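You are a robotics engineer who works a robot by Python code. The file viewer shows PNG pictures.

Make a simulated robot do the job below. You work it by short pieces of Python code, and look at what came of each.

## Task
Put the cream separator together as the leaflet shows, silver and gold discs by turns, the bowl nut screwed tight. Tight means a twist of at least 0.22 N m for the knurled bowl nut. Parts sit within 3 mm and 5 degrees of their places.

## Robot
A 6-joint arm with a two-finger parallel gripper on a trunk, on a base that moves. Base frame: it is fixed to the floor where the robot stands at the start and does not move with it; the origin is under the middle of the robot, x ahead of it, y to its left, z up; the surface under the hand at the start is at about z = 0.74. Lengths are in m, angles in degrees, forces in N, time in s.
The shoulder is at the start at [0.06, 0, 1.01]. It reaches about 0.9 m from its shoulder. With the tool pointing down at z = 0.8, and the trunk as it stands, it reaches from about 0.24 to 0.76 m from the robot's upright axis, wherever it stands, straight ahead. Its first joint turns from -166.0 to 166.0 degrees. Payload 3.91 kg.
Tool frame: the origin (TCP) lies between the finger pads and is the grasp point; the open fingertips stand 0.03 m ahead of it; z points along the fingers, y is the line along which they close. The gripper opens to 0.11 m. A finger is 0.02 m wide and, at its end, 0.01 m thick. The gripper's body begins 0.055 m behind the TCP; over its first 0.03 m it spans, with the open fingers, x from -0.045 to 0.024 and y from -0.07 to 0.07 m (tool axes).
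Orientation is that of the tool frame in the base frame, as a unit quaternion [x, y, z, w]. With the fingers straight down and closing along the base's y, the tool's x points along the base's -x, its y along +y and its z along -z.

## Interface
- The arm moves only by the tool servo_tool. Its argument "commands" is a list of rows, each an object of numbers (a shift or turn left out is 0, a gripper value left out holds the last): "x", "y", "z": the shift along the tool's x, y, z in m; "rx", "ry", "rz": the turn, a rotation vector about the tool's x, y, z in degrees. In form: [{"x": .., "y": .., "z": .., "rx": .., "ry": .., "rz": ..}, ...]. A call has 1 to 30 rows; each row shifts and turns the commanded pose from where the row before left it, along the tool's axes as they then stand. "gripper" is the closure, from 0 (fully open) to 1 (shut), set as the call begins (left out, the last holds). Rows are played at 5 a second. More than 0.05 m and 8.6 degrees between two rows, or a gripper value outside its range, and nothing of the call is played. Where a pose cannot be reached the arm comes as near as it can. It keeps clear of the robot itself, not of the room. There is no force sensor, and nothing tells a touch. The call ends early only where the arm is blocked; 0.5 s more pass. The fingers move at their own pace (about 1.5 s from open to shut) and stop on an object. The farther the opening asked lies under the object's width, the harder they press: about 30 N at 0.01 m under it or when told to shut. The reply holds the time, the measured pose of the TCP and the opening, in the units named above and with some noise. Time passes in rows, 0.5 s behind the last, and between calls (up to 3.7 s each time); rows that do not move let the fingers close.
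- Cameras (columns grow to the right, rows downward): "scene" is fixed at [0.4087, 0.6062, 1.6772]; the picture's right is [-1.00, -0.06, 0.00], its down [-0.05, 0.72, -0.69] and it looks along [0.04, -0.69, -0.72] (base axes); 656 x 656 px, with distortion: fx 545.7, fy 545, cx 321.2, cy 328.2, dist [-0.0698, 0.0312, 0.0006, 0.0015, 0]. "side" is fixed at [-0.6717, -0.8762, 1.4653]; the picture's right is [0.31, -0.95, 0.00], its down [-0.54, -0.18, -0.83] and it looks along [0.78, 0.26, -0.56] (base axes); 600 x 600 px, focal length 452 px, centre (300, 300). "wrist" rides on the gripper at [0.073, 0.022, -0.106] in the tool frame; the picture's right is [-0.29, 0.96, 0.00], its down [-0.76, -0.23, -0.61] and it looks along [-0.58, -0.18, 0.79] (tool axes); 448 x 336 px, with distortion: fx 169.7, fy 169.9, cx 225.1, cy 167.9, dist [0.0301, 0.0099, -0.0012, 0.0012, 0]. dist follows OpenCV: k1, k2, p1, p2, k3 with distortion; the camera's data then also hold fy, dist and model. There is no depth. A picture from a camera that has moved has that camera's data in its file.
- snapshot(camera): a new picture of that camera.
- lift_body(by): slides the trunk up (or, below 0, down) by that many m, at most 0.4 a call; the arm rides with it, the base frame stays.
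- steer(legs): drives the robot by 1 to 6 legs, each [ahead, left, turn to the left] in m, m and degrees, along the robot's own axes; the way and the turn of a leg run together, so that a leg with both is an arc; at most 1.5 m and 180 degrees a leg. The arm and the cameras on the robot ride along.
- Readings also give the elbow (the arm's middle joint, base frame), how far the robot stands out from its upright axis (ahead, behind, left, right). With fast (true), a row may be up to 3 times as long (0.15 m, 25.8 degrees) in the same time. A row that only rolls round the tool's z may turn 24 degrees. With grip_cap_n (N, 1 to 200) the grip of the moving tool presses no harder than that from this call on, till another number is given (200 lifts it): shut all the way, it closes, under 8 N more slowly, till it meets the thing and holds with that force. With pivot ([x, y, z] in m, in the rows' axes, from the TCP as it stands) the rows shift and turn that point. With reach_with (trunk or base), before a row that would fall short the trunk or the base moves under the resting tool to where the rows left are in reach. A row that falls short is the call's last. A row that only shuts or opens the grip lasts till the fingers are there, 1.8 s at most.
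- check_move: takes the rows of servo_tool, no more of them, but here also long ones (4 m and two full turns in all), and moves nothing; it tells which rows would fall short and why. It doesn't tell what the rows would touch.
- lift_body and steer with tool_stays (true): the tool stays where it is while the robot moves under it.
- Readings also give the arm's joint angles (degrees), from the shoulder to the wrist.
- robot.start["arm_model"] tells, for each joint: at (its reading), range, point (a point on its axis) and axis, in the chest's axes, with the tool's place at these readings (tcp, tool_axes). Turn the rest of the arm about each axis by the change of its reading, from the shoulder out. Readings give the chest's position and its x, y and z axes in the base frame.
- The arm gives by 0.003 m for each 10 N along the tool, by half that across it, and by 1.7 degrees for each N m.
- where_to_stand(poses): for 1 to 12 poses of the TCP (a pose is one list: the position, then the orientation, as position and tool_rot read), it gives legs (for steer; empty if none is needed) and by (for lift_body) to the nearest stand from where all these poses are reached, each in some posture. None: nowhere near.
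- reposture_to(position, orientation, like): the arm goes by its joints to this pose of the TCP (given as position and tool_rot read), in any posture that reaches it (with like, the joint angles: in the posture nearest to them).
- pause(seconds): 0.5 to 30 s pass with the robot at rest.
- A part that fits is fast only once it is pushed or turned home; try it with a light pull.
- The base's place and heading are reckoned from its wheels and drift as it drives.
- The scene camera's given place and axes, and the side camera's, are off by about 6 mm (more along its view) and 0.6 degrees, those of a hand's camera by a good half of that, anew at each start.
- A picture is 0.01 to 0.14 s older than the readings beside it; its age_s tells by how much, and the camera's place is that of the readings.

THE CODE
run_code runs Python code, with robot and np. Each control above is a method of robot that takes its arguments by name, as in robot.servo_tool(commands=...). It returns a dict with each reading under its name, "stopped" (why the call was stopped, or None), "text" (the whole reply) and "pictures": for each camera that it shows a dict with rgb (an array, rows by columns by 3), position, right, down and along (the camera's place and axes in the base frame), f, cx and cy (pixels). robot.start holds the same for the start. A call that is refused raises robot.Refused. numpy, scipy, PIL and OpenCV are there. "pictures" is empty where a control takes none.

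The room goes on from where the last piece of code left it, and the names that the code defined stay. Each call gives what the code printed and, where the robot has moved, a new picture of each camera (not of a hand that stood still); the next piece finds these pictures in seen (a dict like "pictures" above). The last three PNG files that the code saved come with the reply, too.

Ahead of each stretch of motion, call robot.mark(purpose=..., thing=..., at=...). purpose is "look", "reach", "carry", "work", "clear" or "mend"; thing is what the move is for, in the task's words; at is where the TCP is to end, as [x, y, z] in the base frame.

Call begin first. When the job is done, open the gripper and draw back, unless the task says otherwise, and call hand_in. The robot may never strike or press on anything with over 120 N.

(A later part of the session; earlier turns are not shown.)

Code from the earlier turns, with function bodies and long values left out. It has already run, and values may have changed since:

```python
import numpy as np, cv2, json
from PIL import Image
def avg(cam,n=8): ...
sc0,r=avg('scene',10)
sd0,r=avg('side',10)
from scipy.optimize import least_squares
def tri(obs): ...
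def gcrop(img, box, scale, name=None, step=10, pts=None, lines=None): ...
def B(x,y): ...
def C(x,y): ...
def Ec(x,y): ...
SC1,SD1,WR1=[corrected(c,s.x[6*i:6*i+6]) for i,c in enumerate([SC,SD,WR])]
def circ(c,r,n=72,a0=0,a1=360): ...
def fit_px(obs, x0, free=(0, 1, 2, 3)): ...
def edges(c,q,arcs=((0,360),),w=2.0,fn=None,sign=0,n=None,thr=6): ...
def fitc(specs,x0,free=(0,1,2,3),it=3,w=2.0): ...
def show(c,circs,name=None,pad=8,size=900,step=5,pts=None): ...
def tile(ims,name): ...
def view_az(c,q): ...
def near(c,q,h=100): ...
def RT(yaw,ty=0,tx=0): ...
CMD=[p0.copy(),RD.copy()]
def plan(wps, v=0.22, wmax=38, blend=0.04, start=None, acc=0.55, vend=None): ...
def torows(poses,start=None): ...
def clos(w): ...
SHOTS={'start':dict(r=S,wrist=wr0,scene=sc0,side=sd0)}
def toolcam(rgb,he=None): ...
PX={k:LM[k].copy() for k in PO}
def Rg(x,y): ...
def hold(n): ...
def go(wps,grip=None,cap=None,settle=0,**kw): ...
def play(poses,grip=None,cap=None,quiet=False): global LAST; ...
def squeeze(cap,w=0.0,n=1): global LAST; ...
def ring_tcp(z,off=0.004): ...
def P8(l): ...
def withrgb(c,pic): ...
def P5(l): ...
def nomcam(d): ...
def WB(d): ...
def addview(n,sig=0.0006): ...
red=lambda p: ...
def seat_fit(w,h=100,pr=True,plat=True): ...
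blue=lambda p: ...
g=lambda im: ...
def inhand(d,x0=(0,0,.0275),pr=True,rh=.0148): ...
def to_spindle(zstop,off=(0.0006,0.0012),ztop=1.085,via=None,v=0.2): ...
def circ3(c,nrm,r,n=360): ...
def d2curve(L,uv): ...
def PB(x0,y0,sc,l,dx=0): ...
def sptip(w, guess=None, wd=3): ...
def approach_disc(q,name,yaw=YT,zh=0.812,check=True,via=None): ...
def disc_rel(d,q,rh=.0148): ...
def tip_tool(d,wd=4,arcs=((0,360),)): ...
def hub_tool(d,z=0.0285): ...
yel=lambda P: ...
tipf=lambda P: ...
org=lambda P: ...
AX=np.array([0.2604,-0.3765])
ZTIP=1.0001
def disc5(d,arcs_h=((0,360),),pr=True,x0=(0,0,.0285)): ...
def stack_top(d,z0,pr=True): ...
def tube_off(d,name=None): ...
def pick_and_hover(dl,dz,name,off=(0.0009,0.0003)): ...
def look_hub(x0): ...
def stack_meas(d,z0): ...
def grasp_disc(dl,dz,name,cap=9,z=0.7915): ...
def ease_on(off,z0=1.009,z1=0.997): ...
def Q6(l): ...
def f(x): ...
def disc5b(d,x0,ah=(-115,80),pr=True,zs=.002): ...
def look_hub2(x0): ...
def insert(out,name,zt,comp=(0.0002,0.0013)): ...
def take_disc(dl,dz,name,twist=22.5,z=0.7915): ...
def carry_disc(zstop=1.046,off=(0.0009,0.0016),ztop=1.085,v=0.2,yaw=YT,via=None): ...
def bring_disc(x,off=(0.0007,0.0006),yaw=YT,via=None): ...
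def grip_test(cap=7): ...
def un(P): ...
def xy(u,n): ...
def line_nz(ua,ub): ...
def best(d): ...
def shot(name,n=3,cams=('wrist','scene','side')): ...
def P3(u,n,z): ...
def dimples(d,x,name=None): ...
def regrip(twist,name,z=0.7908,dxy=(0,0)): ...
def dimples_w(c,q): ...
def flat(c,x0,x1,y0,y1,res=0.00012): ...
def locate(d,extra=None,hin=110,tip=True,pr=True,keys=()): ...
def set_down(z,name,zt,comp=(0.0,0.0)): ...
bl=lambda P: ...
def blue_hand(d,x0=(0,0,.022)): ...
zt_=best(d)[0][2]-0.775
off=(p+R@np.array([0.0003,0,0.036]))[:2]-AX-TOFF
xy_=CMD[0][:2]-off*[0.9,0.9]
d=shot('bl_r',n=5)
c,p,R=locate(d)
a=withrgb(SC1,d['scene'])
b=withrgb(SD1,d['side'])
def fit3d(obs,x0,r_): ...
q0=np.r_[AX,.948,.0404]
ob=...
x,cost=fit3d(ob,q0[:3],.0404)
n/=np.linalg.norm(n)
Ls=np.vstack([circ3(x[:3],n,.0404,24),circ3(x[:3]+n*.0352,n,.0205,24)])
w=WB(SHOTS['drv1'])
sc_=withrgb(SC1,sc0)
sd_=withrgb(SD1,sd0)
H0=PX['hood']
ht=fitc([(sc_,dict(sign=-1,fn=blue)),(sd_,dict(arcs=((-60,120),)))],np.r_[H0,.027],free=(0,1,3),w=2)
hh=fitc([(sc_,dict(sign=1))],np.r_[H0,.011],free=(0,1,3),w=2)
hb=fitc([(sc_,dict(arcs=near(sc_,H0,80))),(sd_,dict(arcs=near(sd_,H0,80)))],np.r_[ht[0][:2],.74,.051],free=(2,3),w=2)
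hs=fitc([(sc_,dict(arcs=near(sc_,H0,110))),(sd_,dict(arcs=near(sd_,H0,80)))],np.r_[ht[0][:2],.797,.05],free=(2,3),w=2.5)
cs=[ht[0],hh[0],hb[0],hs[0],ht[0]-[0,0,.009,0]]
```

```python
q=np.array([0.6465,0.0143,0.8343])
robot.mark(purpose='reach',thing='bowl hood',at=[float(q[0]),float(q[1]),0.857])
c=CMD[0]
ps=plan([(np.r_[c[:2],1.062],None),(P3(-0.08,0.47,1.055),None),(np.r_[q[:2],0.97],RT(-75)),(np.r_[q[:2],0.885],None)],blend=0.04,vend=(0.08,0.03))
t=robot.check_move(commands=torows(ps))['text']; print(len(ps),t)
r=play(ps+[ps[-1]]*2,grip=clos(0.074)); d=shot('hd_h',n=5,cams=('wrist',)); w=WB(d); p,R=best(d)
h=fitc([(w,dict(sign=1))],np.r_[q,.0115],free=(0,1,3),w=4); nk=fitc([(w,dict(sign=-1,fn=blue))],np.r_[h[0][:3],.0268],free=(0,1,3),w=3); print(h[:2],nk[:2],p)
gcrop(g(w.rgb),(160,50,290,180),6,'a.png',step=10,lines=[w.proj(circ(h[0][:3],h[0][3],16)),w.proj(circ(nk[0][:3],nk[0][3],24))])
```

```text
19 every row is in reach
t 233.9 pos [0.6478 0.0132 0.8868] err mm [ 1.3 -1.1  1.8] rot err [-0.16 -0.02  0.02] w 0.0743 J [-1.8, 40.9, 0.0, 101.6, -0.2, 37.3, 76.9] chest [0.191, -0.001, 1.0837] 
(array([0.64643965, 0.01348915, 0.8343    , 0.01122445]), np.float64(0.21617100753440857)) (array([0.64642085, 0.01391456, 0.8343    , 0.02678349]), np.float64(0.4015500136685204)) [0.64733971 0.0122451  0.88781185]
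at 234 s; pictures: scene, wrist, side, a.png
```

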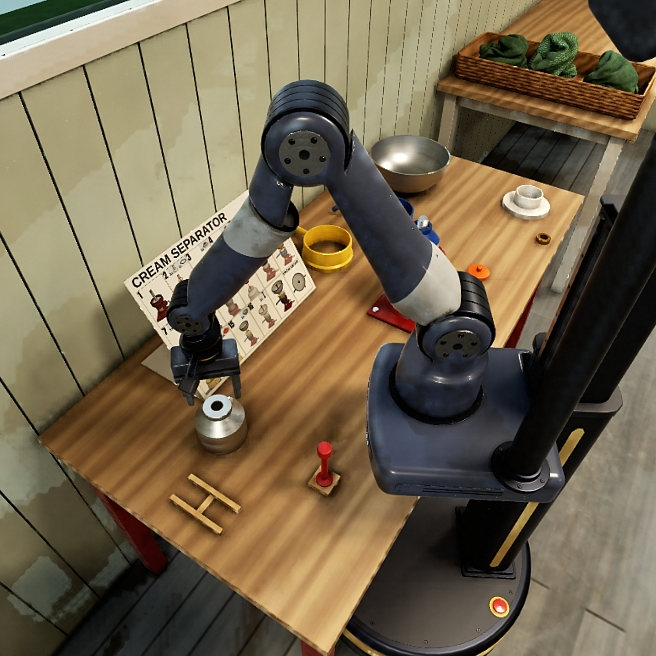

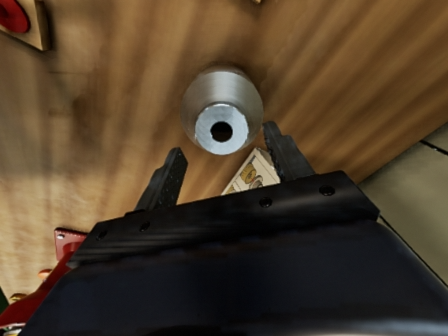

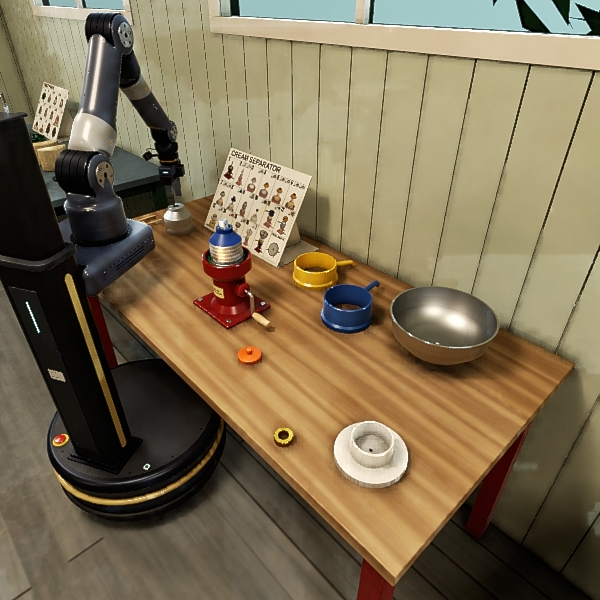

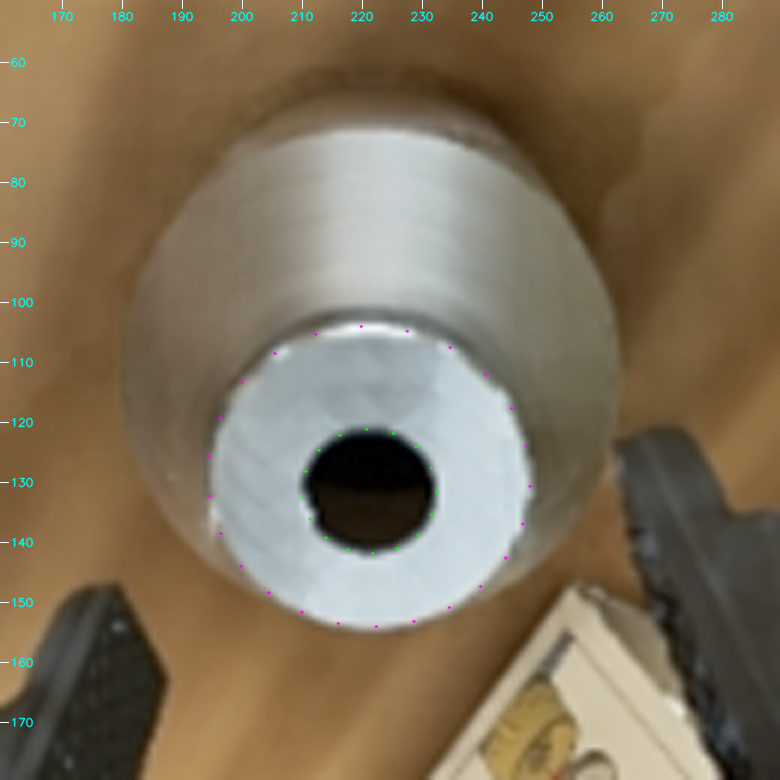

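```python
dl=(h[0][:2]+nk[0][:2])/2-p[:2]
go([(np.r_[CMD[0][:2]+dl,0.8548],None)],v=0.06,grip=clos(0.066))
r=squeeze(20)
d=shot('hd_g',cams=('wrist',)); zt_=best(d)[0][2]-0.8343; print(zt_)
def hood_hand(d,x0,name='a.png'):
    tc=toolcam(d['wrist']['rgb']); z=x0[2]
    h=fitc([(tc,dict(sign=1))],[*x0,.0113],free=(0,1),w=4)
    nk=fitc([(tc,dict(sign=-1,fn=blue,arcs=((-50,40),(140,205))))],[*h[0][:3],.0268],free=(0,1),w=3)
    sh=fitc([(tc,dict(arcs=((-85,65),)))],[h[0][0],h[0][1],z+.035,.048],free=(0,1),w=4)
    print('hole',(h[0]*1000).round(1),round(h[1],2),'neck',(nk[0][:2]*1000).round(1),round(nk[1],2),'shoulder',(sh[0][:2]*1000).round(1),round(sh[1],2))
    gcrop(g(tc.rgb),(165,65,280,185),5,name,step=10,lines=[tc.proj(np.vstack([circ(q_[:3],q_[3],24) for q_ in(h[0],nk[0],sh[0])]))])
    return h[0],nk[0],sh[0]
hg=hood_hand(d,(0,0,zt_))
robot.mark(purpose='carry',thing='bowl hood',at=[float(AX[0]),float(AX[1]),1.01])
go([(CMD[0]+[0,0,0.03],None)],v=0.06)
d=shot('hd_l',cams=('wrist',)); hl=hood_hand(d,(0,0,zt_))
```

```text
t 234.9 pos [0.6456 0.0135 0.8574] err mm [ 0.  -2.3  2.6] rot err [0.16 0.02 0.27] w 0.0662 J [-2.0, 45.1, 0.0, 101.9, 0.2, 33.0, 76.7] chest [0.1911, -0.001, 1.0837] 
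t 235.9 pos [0.646  0.0137 0.8575] err mm [ 0.4 -2.1  2.7] rot err [-0.02  0.16  0.11] w 0.0547 J [-2.0, 45.2, 0.0, 101.7, 0.1, 33.3, 76.9] chest [0.1911, -0.001, 1.0837] 
0.024019876342436963
hole [-0.2 -0.1 24.  11.3] 0.17 neck [0.4 0.5] 0.38 shoulder [-0.4  0. ] 0.26
t 237.1 pos [0.6457 0.0142 0.8876] err mm [ 0.1 -1.6  2.8] rot err [-0.04  0.32  0.27] w 0.055 J [-2.1, 40.8, 0.0, 101.7, 0.0, 37.7, 76.9] chest [0.1911, -0.001, 1.0837] 
hole [-0.2 -0.1 24.  11.3] 0.1 neck [0.4 0.4] 0.36 shoulder [-0.4  0. ] 0.25
at 237 s; pictures: scene, wrist, side, a.png
```

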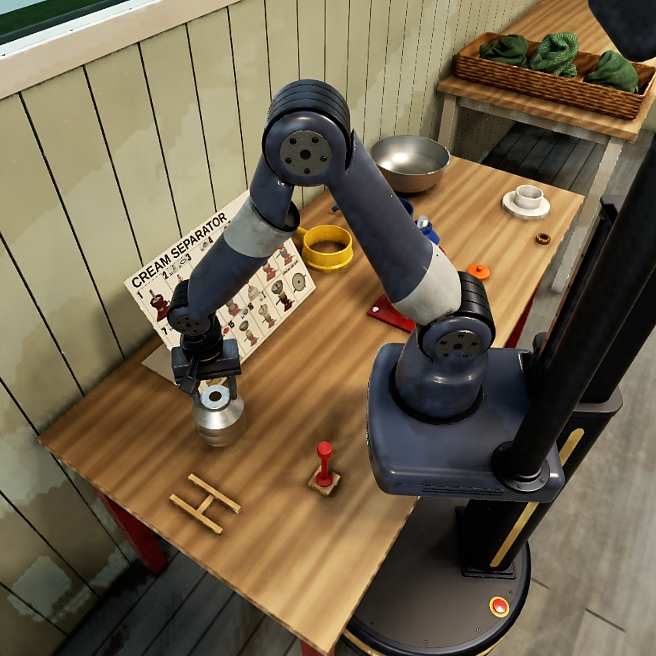

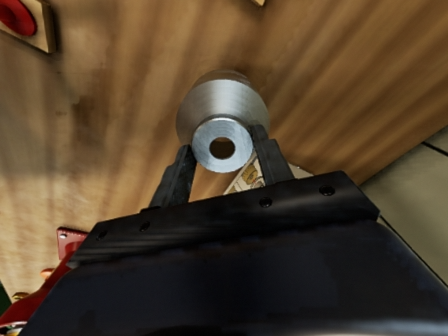

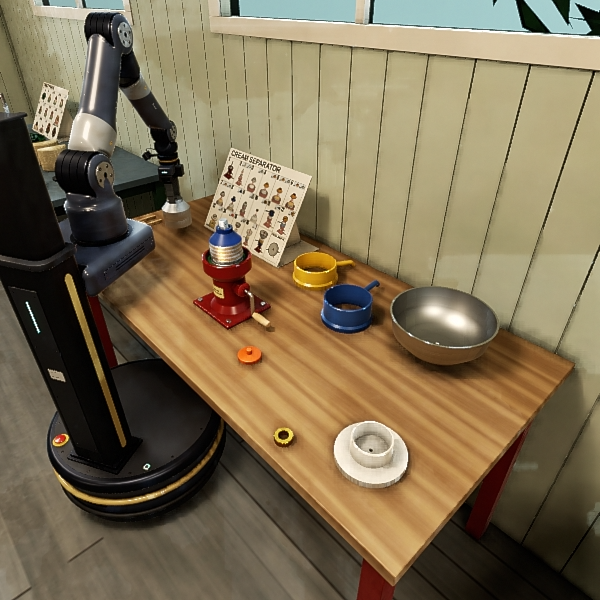

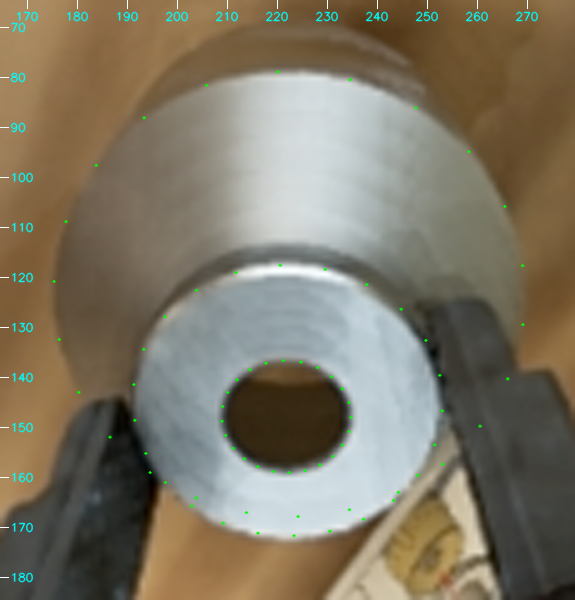

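```python
a_=np.r_[AX+[0.0,0.0008],0]
ps=plan([(CMD[0]+[0,0,0.07],None),(P3(-0.05,0.47,1.135),None),(a_+[0,0,1.148],None),(a_+[0,0,1.122],None)],v=0.2,blend=0.05,vend=(0.06,0.035),acc=0.35)
r=play(ps+[ps[-1]]*2)
d=shot('hd_t',n=4); hl=hood_hand(d,(0,0,zt_)); c,p,R=locate(d,tip=False,hin=75)
print('hole off',((p+R@hl[0][:3])[:2]-AX)*1000,'bottom off',((p+R@(hl[0][:3]+(hl[2][:3]-hl[0][:3])*95/35))[:2]-AX)*1000)
b=withrgb(SD1,d['side']); gcrop(b.rgb,(190,165,262,275),5,'b.png',step=10,lines=[b.proj(circ(np.r_[AX,p[2]-.119],.048,24))])
```

```text
t 242.8 pos [ 0.2597 -0.377   1.1222] err mm [-0.7 -1.3  0.2] rot err [0.05 0.25 0.27] w 0.055 J [88.3, 14.2, 0.0, 90.8, -0.2, 75.0, -13.4] chest [0.1898, -0.0002, 1.084] 
hole [-0.4 -0.1 24.  11.3] 0.21 neck [0.3 0.3] 0.26 shoulder [-0.4 -0.1] 0.47
locate n 3 shift [0.8 1.2 0.5] [-0.03 -0.07 -0.02] tcp-axis [0.7 0.5] z 1.1233 true-cmd [ 0.7 -0.3  1.3]
hole off [0.61956463 0.08542281] bottom off [0.51680878 0.28765707]
at 243 s; pictures: scene, wrist, side, a.png, b.png
```

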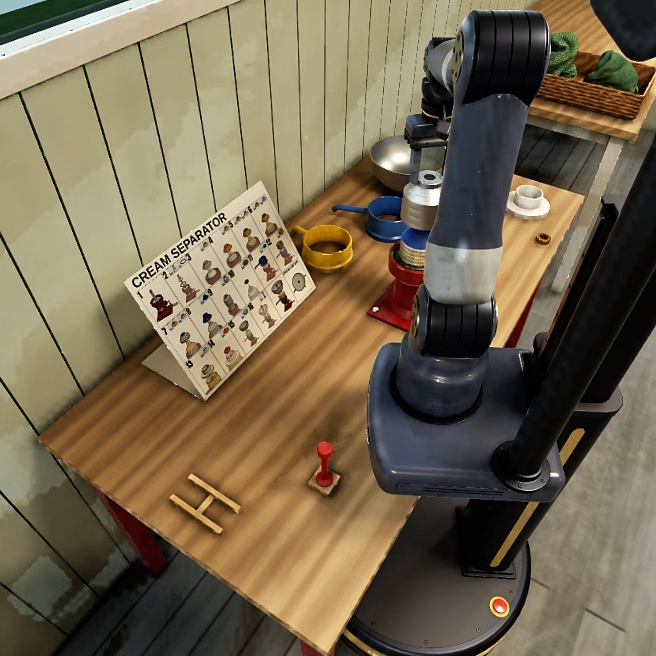

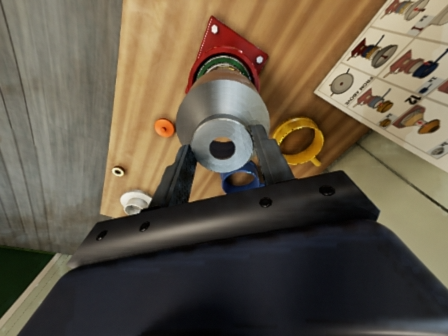

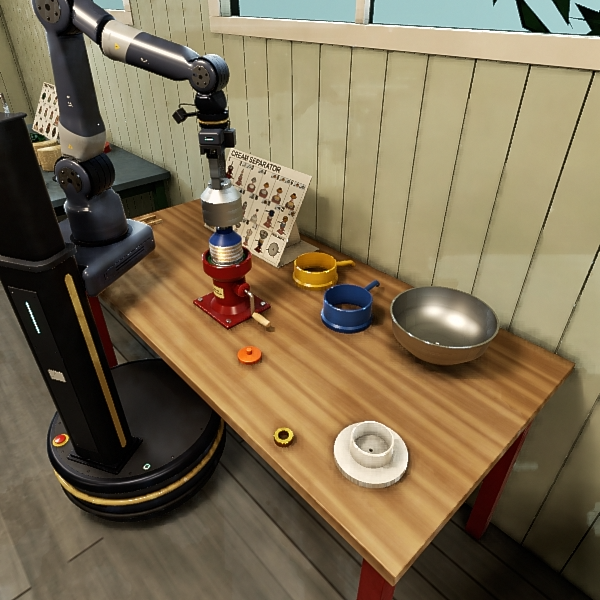

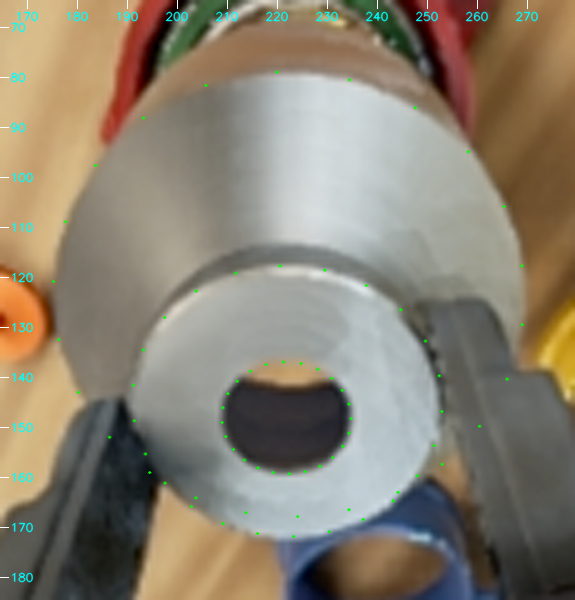

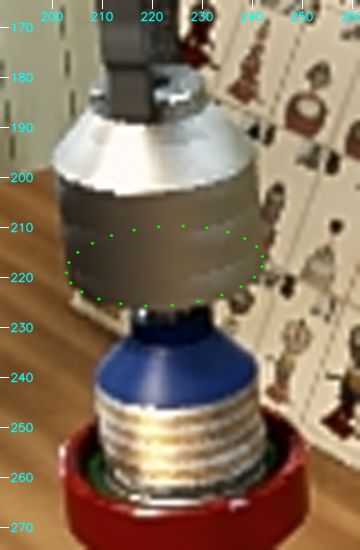

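```python
xy_=CMD[0][:2]+[-0.0003,0.0003]
go([(np.r_[xy_,1.035],None)],v=0.045,settle=2)
d=shot('hd_p',n=4,cams=('wrist',)); hl=hood_hand(d,(0,0,zt_)); c,p,R=locate(d,tip=False,hin=70)
print('hole off',((p+R@np.array([-.0003,-.0001,.028]))[:2]-AX)*1000)
tc=toolcam(d['wrist']['rgb']); tp=R.T@(np.r_[AX,ZTIP]-p)
gcrop(g(tc.rgb),(200,122,245,167),10,'b.png',step=5,lines=[tc.proj(circ([-.0003,-.0001,zt_],.0113,24)),tc.proj(circ(tp,.0092,24))])
```

```text
t 245.4 pos [ 0.2598 -0.3774  1.0373] err mm [-0.3 -2.   2.3] rot err [0.07 0.09 0.11] w 0.055 J [88.3, 20.5, 0.0, 99.1, -0.2, 60.4, -13.3] chest [0.1898, -0.0003, 1.084] 
hole [-0.3 -0.1 24.  11.3] 0.13 neck [0.3 0.2] 0.29 shoulder [-0.5 -0. ] 0.31
locate n 2 shift [0.9 0.8 1.9] [-0.01 -0.02  0.03] tcp-axis [0.9 0.5] z 1.0397 true-cmd [ 1.2 -0.6  4.7]
hole off [0.81371353 0.14481352]
at 245 s; pictures: scene, wrist, side, a.png, b.png
```

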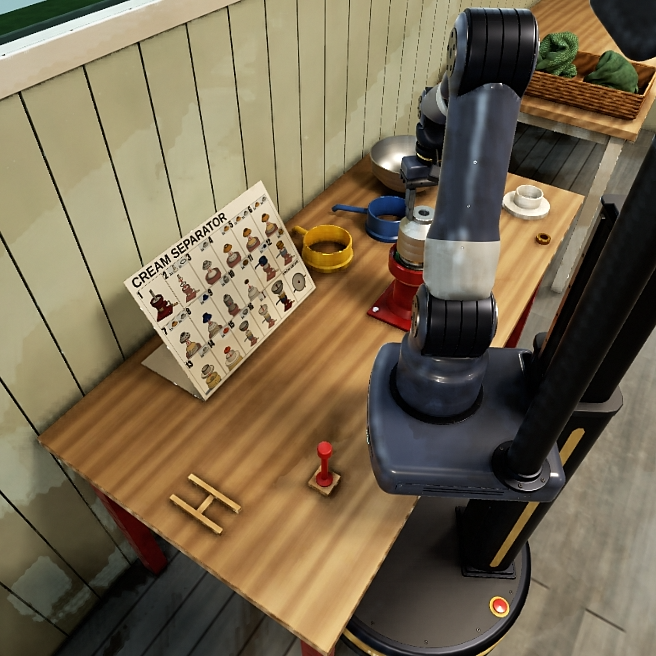

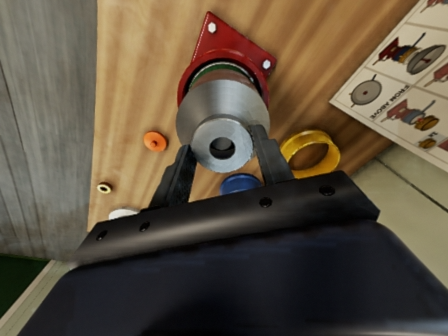

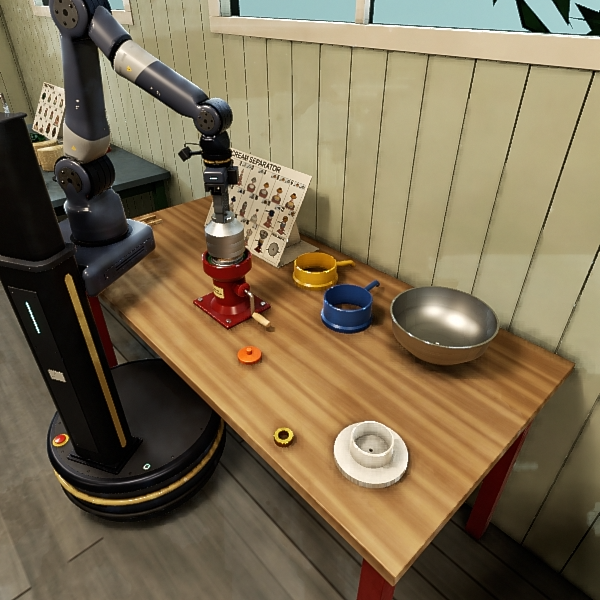

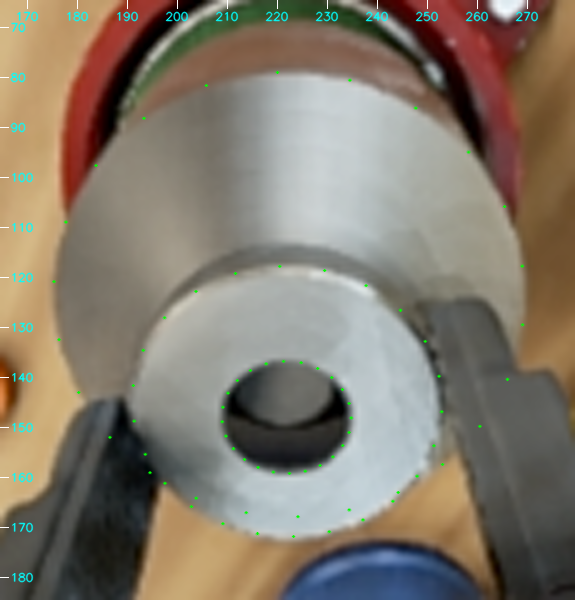

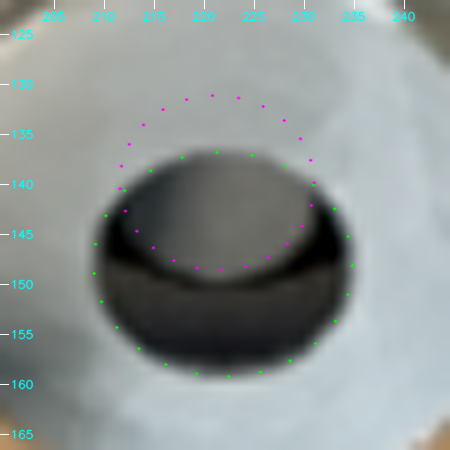

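```python
xy_=CMD[0][:2]+[-0.0006,0.0001]
r=play([(np.r_[xy_,z],CMD[1].copy()) for z in(1.033,1.030,1.028,1.026,1.024,1.022,1.020,1.018)])
d=shot('hd_d',n=3,cams=('wrist',)); hl=hood_hand(d,(0,0,zt_)); c,p,R=locate(d,tip=True,hin=70)
```

```text
t 247.3 pos [ 0.2602 -0.3758  1.0188] err mm [ 0.7 -0.5  0.8] rot err [0.07 0.09 0.11] w 0.055 J [88.4, 22.1, 0.0, 100.7, -0.2, 57.2, -13.4] chest [0.1898, -0.0003, 1.084] 
hole [-3.2 -0.3 24.  11.3] 0.78 neck [0.3 0.2] 0.29 shoulder [-0.5  0. ] 0.34
locate n 2 shift [0.1 0.2 0.8] [-0.02  0.03  0.02] tcp-axis [-0.1  1.1] z 1.0201 true-cmd [ 0.8 -0.1  2.1]
at 247 s; pictures: scene, wrist, side, a.png
```

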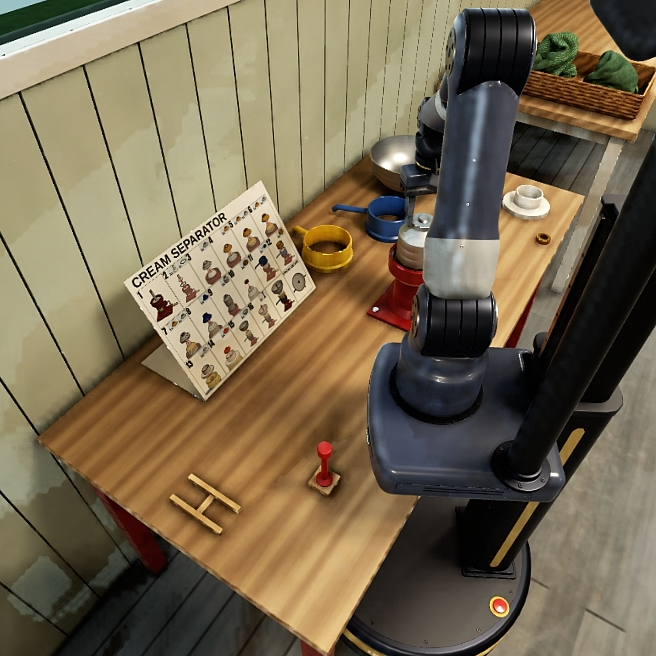

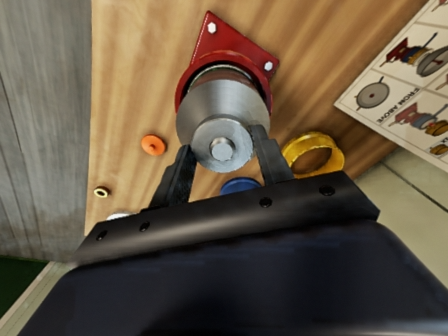

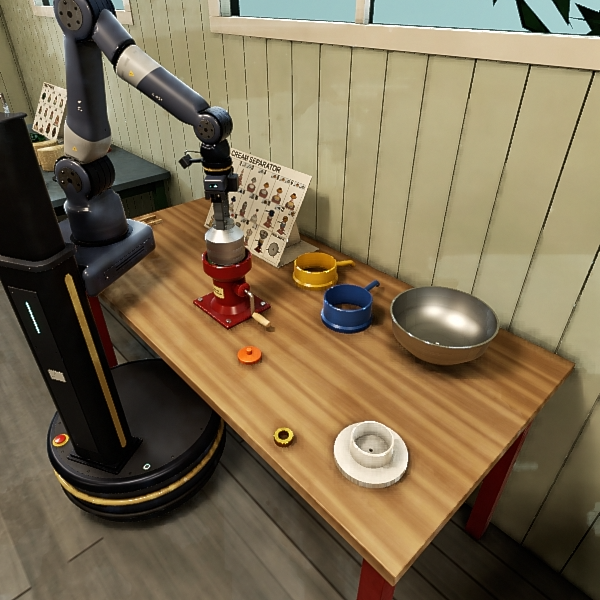

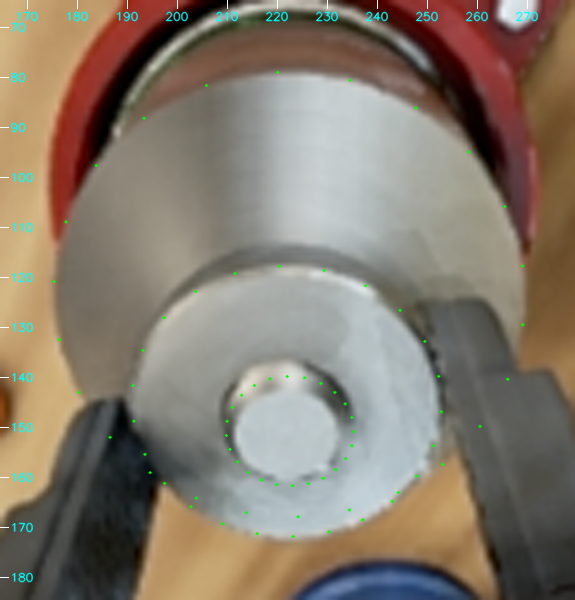

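```python
go([(np.r_[CMD[0][:2]+[0,-0.0004],1.0095],None)],v=0.02)
robot.mark(purpose='clear',thing='bowl hood',at=[float(AX[0]),float(AX[1]),1.06])
squeeze(20,0.07,n=1)
d=shot('hd_r',n=5); c,p,R=locate(d,tip=True,hin=80)
a=withrgb(SC1,d['scene']); b=withrgb(SD1,d['side'])
nk=fitc([(c,dict(sign=-1,fn=blue,arcs=near(c,AX,50)+((view_az(c,AX)+130,view_az(c,AX)+230),)))],np.r_[AX,.988,.0268],free=(0,1,2),w=3); print('neck',(nk[0]-np.r_[AX,0,0]).round(4),nk[1])
nk=fitc([(c,dict(sign=-1,fn=blue,arcs=near(c,AX,50)+((view_az(c,AX)+130,view_az(c,AX)+230),)))],np.r_[AX,.988,.0268],free=(2,),w=3); print('neck',(nk[0]-np.r_[AX,0,0]).round(4),nk[1])
sh=fitc([(c,dict(arcs=near(c,AX,75))),(b,dict(arcs=near(b,AX,80)))],np.r_[AX,.953,.048],free=(0,1,2),w=3); print('shoulder',(sh[0]-np.r_[AX,0,0]).round(4),sh[1])
cs=[nk[0],sh[0],np.r_[AX,ZTIP,.0092]]
tile([gcrop(g(c.rgb),(165,60,280,185),5,step=10,lines=[c.proj(circ(q_[:3],q_[3],24)) for q_ in cs]),gcrop(b.rgb,(198,205,252,272),9,step=10,lines=[b.proj(circ(q_[:3],q_[3],24)) for q_ in cs])],'a.png')
```

```text
t 248.1 pos [ 0.2582 -0.377   1.013 ] err mm [-1.3 -1.3  3.5] rot err [0.07 0.09 0.11] w 0.0549 J [88.5, 23.0, 0.0, 100.9, -0.2, 56.2, -13.5] chest [0.1898, 0.0, 1.0842] 
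t 248.7 pos [ 0.2583 -0.3767  1.0117] err mm [-1.2 -1.   2.2] rot err [0.07 0.09 0.11] w 0.07 J [88.6, 23.3, 0.0, 101.0, -0.2, 55.8, -13.6] chest [0.1898, -0.0003, 1.0839] 
locate n 2 shift [ 0.8  0.2 -0.2] [ 0.04 -0.02  0.01] tcp-axis [-1.1  0. ] z 1.0107 true-cmd [-0.2 -0.8  1.2]
neck [-9.000e-04  1.200e-03  9.897e-01  2.680e-02] 0.4714465119732868
neck [0.     0.     0.9881 0.0268] 0.7454728008552954
shoulder [-8.000e-04  1.000e-04  9.525e-01  4.800e-02] 0.3483241534378169
at 249 s; pictures: scene, wrist, side, a.png
```

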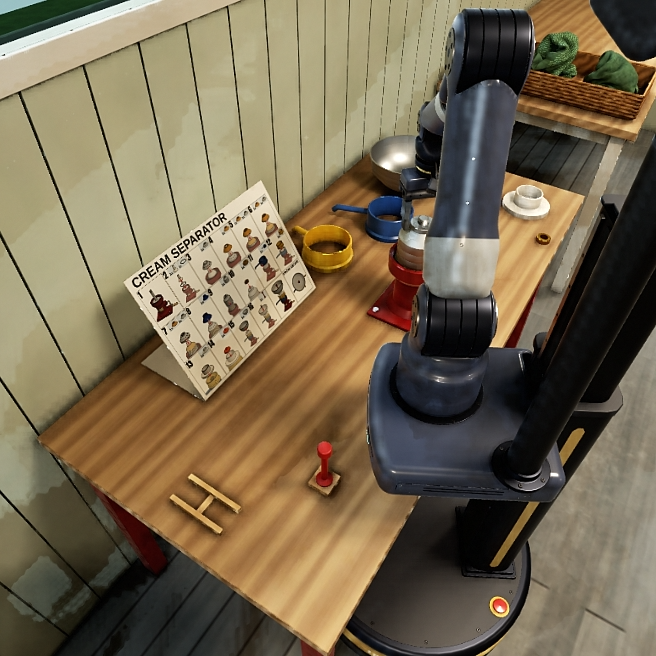

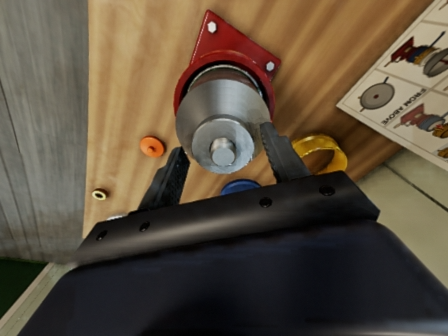

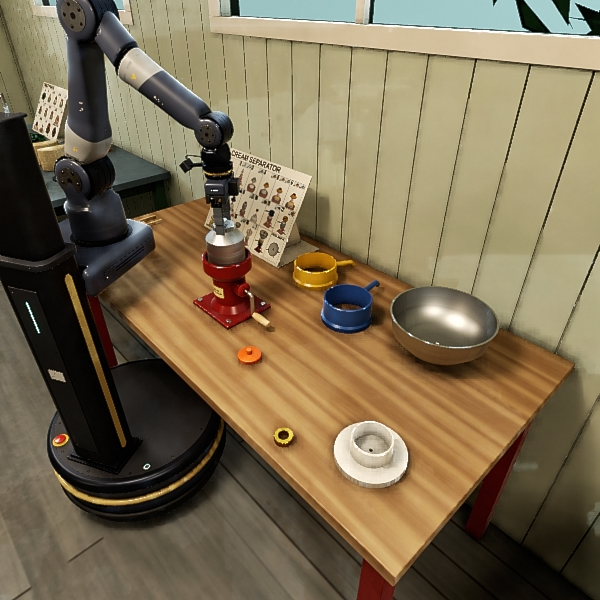

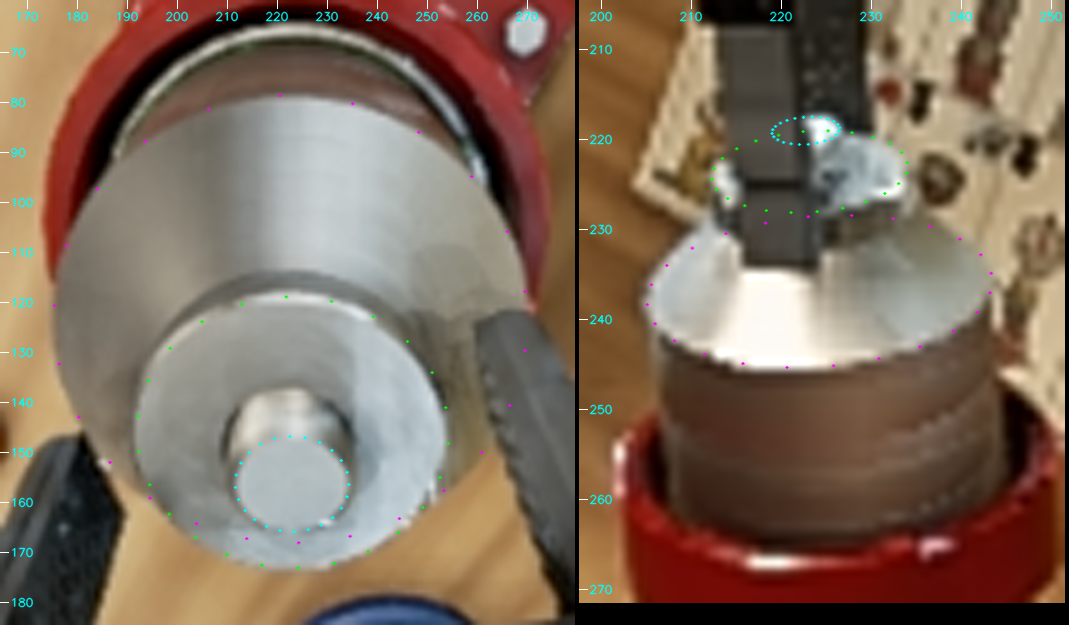

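```python
sc1=withrgb(SC1,avg('scene',6)[0]); sd1=withrgb(SD1,avg('side',6)[0])
wd1=WB(SHOTS['drv1']); wh=locate(SHOTS['hd_p'],tip=False,hin=70,pr=False)[0]; wg4=WB(SHOTS['g4_h']); wbl=WB(SHOTS['bl_h'])
tile([gcrop(sd1.rgb,(285,243,390,345),7,step=10),gcrop(sc1.rgb,(285,188,400,280),7,step=10)],'a.png')
tile([gcrop(g(wd1.rgb),(40,95,220,195),5,step=10),gcrop(sd1.rgb,(325,412,418,495),6,step=10)],'b.png')
tile([gcrop(g(wg4.rgb),(15,50,125,130),7,step=10),gcrop(g(wg4.rgb),(285,80,385,155),7,step=10)],'c.png')
```

```text
at 249 s; pictures: a.png, b.png, c.png
```

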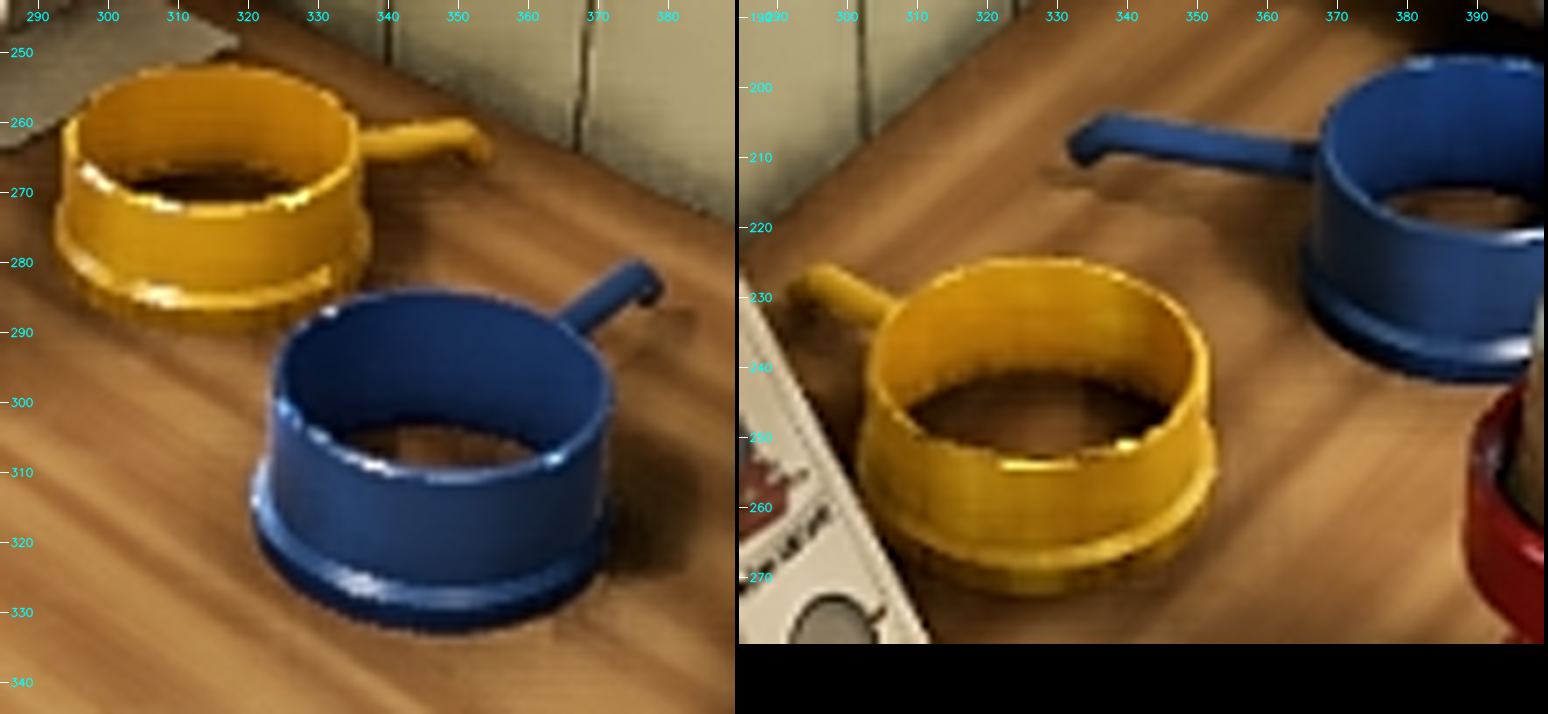

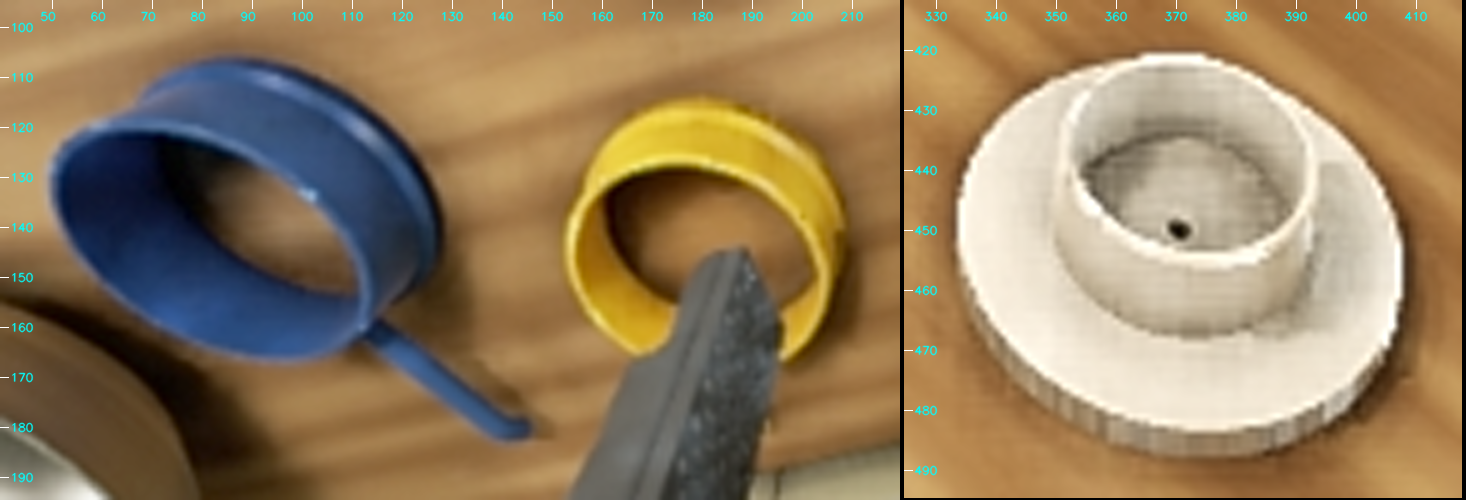

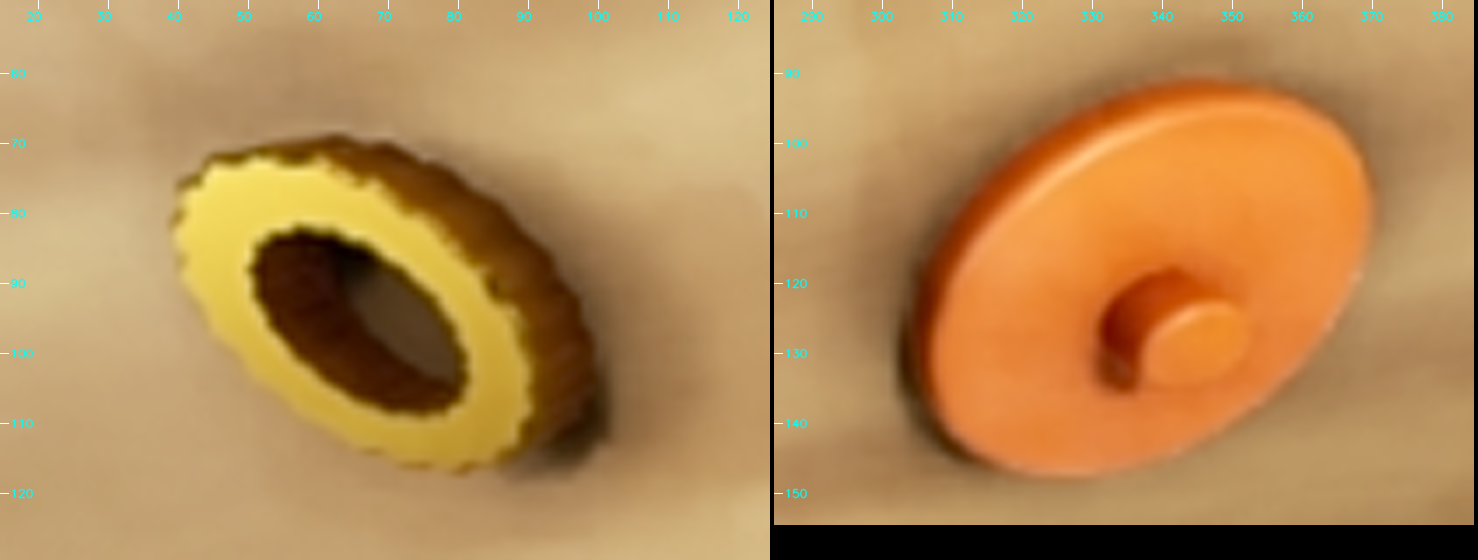

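```python
sc_=withrgb(SC1,sc0)
Sa=lambda l:PB(285,243,7,l); Sb=lambda l:PB(285,188,7,l,dx=739); Wa=lambda l:PB(40,95,5,l); Ca=lambda l:PB(325,412,6,l,dx=904)
def pr(n_,f_): print(n_,f_[0].round(4),round(f_[1],2),'un',un(f_[0][:3])[0][:2]); return f_[0]
# mid-wall top circles
BT=pr('blue top',fit_px([(sd1,Sa([(277,385),(300,335),(370,295),(440,290),(530,310),(590,350),(608,400),(585,445),(520,472),(445,479),(370,464),(305,430)])),
 (wd1,Wa([(55,185),(75,140),(130,123),(210,140),(290,180),(345,240),(367,300),(345,345),(290,360),(200,342),(120,295),(70,235)])),
 (sc1,Sb([(1325,140),(1350,95),(1420,62),(1490,58),(1345,185),(1420,225),(1510,236)]))],[0.30,-0.695,.808,.06]))
BB=pr('blue skirt bottom',fit_px([(sd1,Sa([(255,535),(290,590),(370,625),(450,633),(540,615),(595,570)])),(wd1,Wa([(160,78),(240,57),(330,85),(400,145),(440,220)])),(sc1,Sb([(1302,300),(1340,350),(1420,377),(1490,382)]))],[0.30,-0.695,.739,.066]))
YTp=pr('yellow top',fit_px([(sd1,Sa([(68,135),(95,95),(160,70),(220,67),(300,83),(345,112),(355,145),(330,182),(280,204),(220,211),(150,202),(90,174)])),
 (sc1,Sb([(875,375),(895,315),(950,275),(1020,261),(1100,270),(1170,305),(1203,365),(1180,420),(1120,452),(1035,466),(950,453),(895,420)])),
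 (wd1,Wa([(572,255),(590,200),(640,167),(690,163),(760,185),(810,230),(827,280),(805,340),(600,325)]))],[0.47,-0.555,.797,.06]))
YB=pr('yellow skirt bottom',fit_px([(sd1,Sa([(62,275),(110,312),(210,334),(290,322)])),(sc1,Sb([(900,550),(960,585),(1035,597),(1120,580),(1190,540)])),(wd1,Wa([(625,125),(700,98),(780,118),(835,175)]))],[0.47,-0.555,.739,.066]))
bt,e=tri([(sd1,Sa([(638,272)])[0]),(sc1,Sb([(1110,127)])[0]),(wd1,Wa([(508,428)])[0])]); print('blue bend',bt.round(4),e,np.degrees(np.arctan2(*(bt[:2]-BT[:2])[::-1])),np.linalg.norm(bt[:2]-BT[:2]))
yt,e=tri([(sd1,Sa([(462,132)])[0]),(sc1,Sb([(826,277)])[0])]); print('yellow bend',yt.round(4),e,np.degrees(np.arctan2(*(yt[:2]-YTp[:2])[::-1])),np.linalg.norm(yt[:2]-YTp[:2]))
Cs=lambda l:np.array([B(*p_) for p_ in l])
CTp=pr('cup top',fit_px([(sd1,Ca([(1068,150),(1090,95),(1140,60),(1200,58),(1265,95),(1305,150),(1305,205),(1265,250),(1205,260),(1140,243),(1090,205)])),(sc_,Cs([(1063,315),(1085,297),(1125,296),(1165,310),(1182,332),(1160,351),(1120,353),(1080,338)]))],[-.113,-.837,.792,.035]))
CL=pr('lid top',fit_px([(sd1,Ca([(958,220),(985,140),(1060,80),(1320,115),(1380,180),(1403,260),(1380,345),(1300,413),(1210,432),(1100,405),(1010,340),(970,280)])),(sc_,Cs([(1001,365),(1020,332),(1200,362),(1215,392),(1190,422),(1140,431),(1070,420),(1020,395)]))],[-.113,-.837,.755,.066]))
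Ta=lambda l:PB(380,275,8,l); Tb=lambda l:PB(360,125,8,l,dx=1044)
TK=pr('tank rim',fit_px([(sd_,Ta([(90,265),(130,180),(270,112),(430,95),(620,122),(800,200),(910,300),(945,395),(905,490),(780,560),(630,581),(460,562),(300,515),(170,420),(110,350)])),(sc_,Tb([(1130,220),(1170,145),(1290,95),(1420,85),(1560,100),(1165,300),(1260,355),(1380,388),(1490,397),(1620,382)]))],[0.2,-0.93,.83,.12]))
Na=lambda l:PB(15,50,7,l)
NH=pr('nut hole',fit_px([(wg4,Na([(249,275),(268,238),(310,229),(370,250),(430,300),(468,370),(455,408),(410,418),(345,392),(280,335)])),(sd_,np.array([C(*p_) for p_ in[(393,940),(400,926),(414,922),(429,927),(435,940),(428,953),(414,957),(399,952)]]))],[-.128,-.669,.754,.011]))
NO=pr('nut outer',fit_px([(wg4,Na([(173,225),(200,175),(280,158),(380,188),(460,250),(515,330),(530,400),(500,460),(440,466),(330,420),(240,345),(190,280)]))],np.r_[NH[:3],.019],free=(0,1,3)))
Fa=lambda l:PB(285,80,7,l,dx=774)
FK_=pr('float knob',fit_px([(wg4,Fa([(1142,360),(1160,320),(1210,300),(1245,315),(1240,350),(1205,382),(1165,388)])),(sd_,np.array([C(*p_) for p_ in[(264,597),(275,589),(287,597),(275,604)]]))],[.077,-.507,.766,.006]))
FO_=pr('float top',fit_px([(wg4,Fa([(935,370),(975,250),(1080,150),(1200,103),(1310,112),(1368,190),(1345,300),(1260,400),(1150,465),(1030,472),(960,435)]))],np.r_[FK_[:2],.752,.029],free=(2,3)))
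```

```text
blue top [ 0.3046 -0.695   0.8056  0.0616] 0.35 un [-0.458  0.605]
blue skirt bottom [ 0.3028 -0.6934  0.7407  0.0677] 0.61 un [-0.458  0.603]
yellow top [ 0.4728 -0.5562  0.7961  0.0617] 0.45 un [-0.255  0.684]
yellow skirt bottom [ 0.4723 -0.5549  0.7394  0.0676] 0.22 un [-0.254  0.683]
blue bend [ 0.4547 -0.7432  0.7735] [array([-0.4,  0.3]), array([-0.5,  0.2]), array([-0.7,  0.4])] -17.796907541459095 0.15764645654563453
yellow bend [ 0.5621 -0.6461  0.7652] [array([-0.2,  0.3]), array([-0.2, -0.3])] -45.224968445012124 0.12670279256400108
cup top [-0.1106 -0.8363  0.7901  0.037 ] 0.46 un [-0.784  0.311]
lid top [-0.1094 -0.8364  0.7523  0.0689] 0.29 un [-0.783  0.313]
tank rim [ 0.2453 -0.9317  0.8454  0.1196] 0.24 un [-0.694  0.669]
nut hole [-0.126  -0.6686  0.7543  0.011 ] 0.35 un [-0.645  0.216]
nut outer [-0.1259 -0.6678  0.7543  0.018 ] 0.54 un [-0.644  0.216]
float knob [ 0.0688 -0.5122  0.7723  0.0061] 0.22 un [-0.414  0.31 ]
float top [ 0.0688 -0.5122  0.7597  0.0265] 0.24 un [-0.414  0.31 ]
at 249 s; pictures: none, as the robot has not moved
```

```python
go([(np.r_[CMD[0][:2],1.065],None)],v=0.12,grip=clos(0.056)) if False else None
r=go([(np.r_[CMD[0][:2],1.068],None)],v=0.12)
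robot.mark(purpose='reach',thing='bowl nut',at=[float(NH[0]),float(NH[1]),0.772])
r=robot.steer(legs=[[-0.32,-0.27,0]]); LAST=r; print(r['text'])
CMD[0]=CMD[0]+[-0.32,-0.27,0]
d=shot('drv2',n=4); w=WB(d); p,R=best(d); print(p-CMD[0])
print(fitc([(w,dict(sign=1))],NH,free=(0,1),w=5)[:2],w.proj(NH[:3]))
```

```text
t 249.9 pos [ 0.2596 -0.3761  1.07  ] err mm [ 0.1 -0.4  2. ] rot err [0.07 0.09 0.11] w 0.07 J [88.5, 17.4, 0.0, 96.5, -0.1, 66.1, -13.6] chest [0.1898, -0.0002, 1.084] 
t: 252.6
position: [-0.0588, -0.6489, 1.0713]
tool_rot: [0.609, 0.793, -0.001, -0.002]
gripper_width: 0.07
joint angles: [88.5, 17.5, 0.0, 96.4, -0.1, 66.1, -13.6]
elbow: [-0.0636, -0.3526, 1.4388]
trunk travel left (down, up): [-0.523, 0.067]
robot x, y, heading: [-0.1254, -0.273, 0.0]
stands out: [0.296, 0.296, 0.296, 0.423]
chest position: [-0.1271, -0.273, 1.0824]
chest axes: [[1.0, -0.0036, 0.0001], [0.0036, 1.0, 0.0002], [-0.0001, -0.0002, 1.0]]
[ 0.00120074 -0.00265201  0.00234281]
(array([-0.12859257, -0.66897397,  0.75426267,  0.01098295]), np.float64(0.1269589655790574)) [[195.41469629  91.14864109]]
at 253 s; pictures: scene, wrist, side
```

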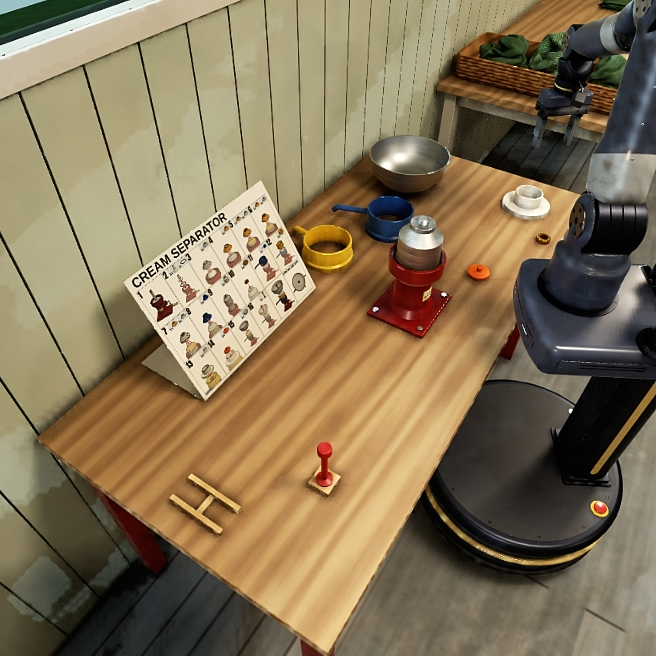

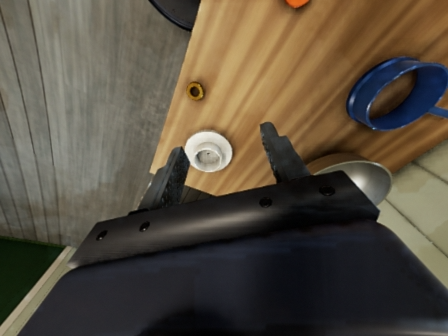

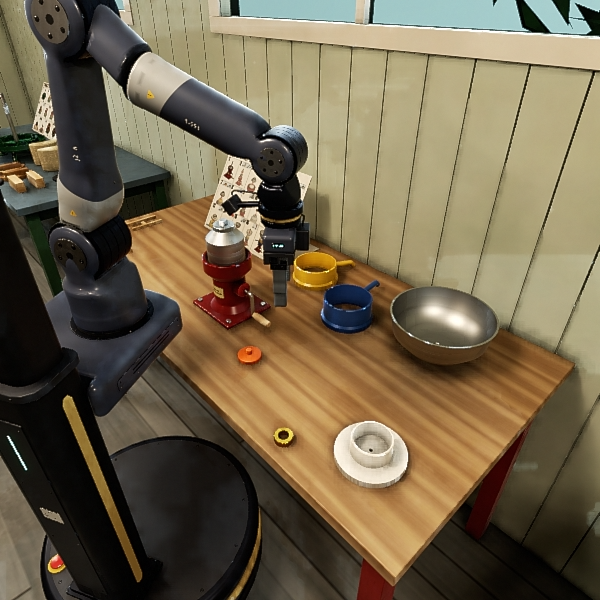

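```python
DR=np.array([0.002,0.0004,0]); CMD[0]=CMD[0]+[0.003,-0.002,0.002]
ps=plan([(np.r_[NH[:2],0.92],RT(-25)),(np.r_[NH[:2],0.83],RT(0)),(np.r_[NH[:2],0.805],None)],blend=0.04,vend=(0.08,0.02),wmax=40)
t=robot.check_move(commands=torows(ps))['text']; print(len(ps),t)
r=play(ps+[ps[-1]]*2,grip=clos(0.054)); d=shot('nt_h',n=4,cams=('wrist',)); w=WB(d); p,R=best(d)
h=fitc([(w,dict(sign=1))],NH,free=(0,1,3),w=5); no=fitc([(w,dict(sign=-1,fn=lambda P:P[:,1]-P[:,2]*.7))],np.r_[h[0][:3],.0185],free=(0,1,3),w=3); print(h[:2],no[:2],p,p-CMD[0])
gcrop(g(w.rgb),(185,90,260,165),7,'a.png',step=10,lines=[w.proj(circ(h[0][:3],h[0][3],16)),w.proj(circ(no[0][:3],no[0][3],24))])
```

```text
13 every row is in reach
t 255.6 pos [-0.1273 -0.6701  0.8063] err mm [-1.3 -1.5  1.3] rot err [-0.11  0.11  0.  ] w 0.0539 J [98.3, 53.3, 0.0, 99.4, -0.3, 27.2, -98.3] chest [-0.1275, -0.2735, 1.0824] 
(array([-0.12701259, -0.66825911,  0.75426267,  0.01098028]), np.float64(0.1187154908145528)) (array([-0.12698197, -0.66831235,  0.75426267,  0.01801555]), np.float64(0.3676793871582291)) [-0.12542774 -0.66983319  0.80685922] [ 0.00056983 -0.00119841  0.00185922]
at 256 s; pictures: scene, wrist, side, a.png
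```

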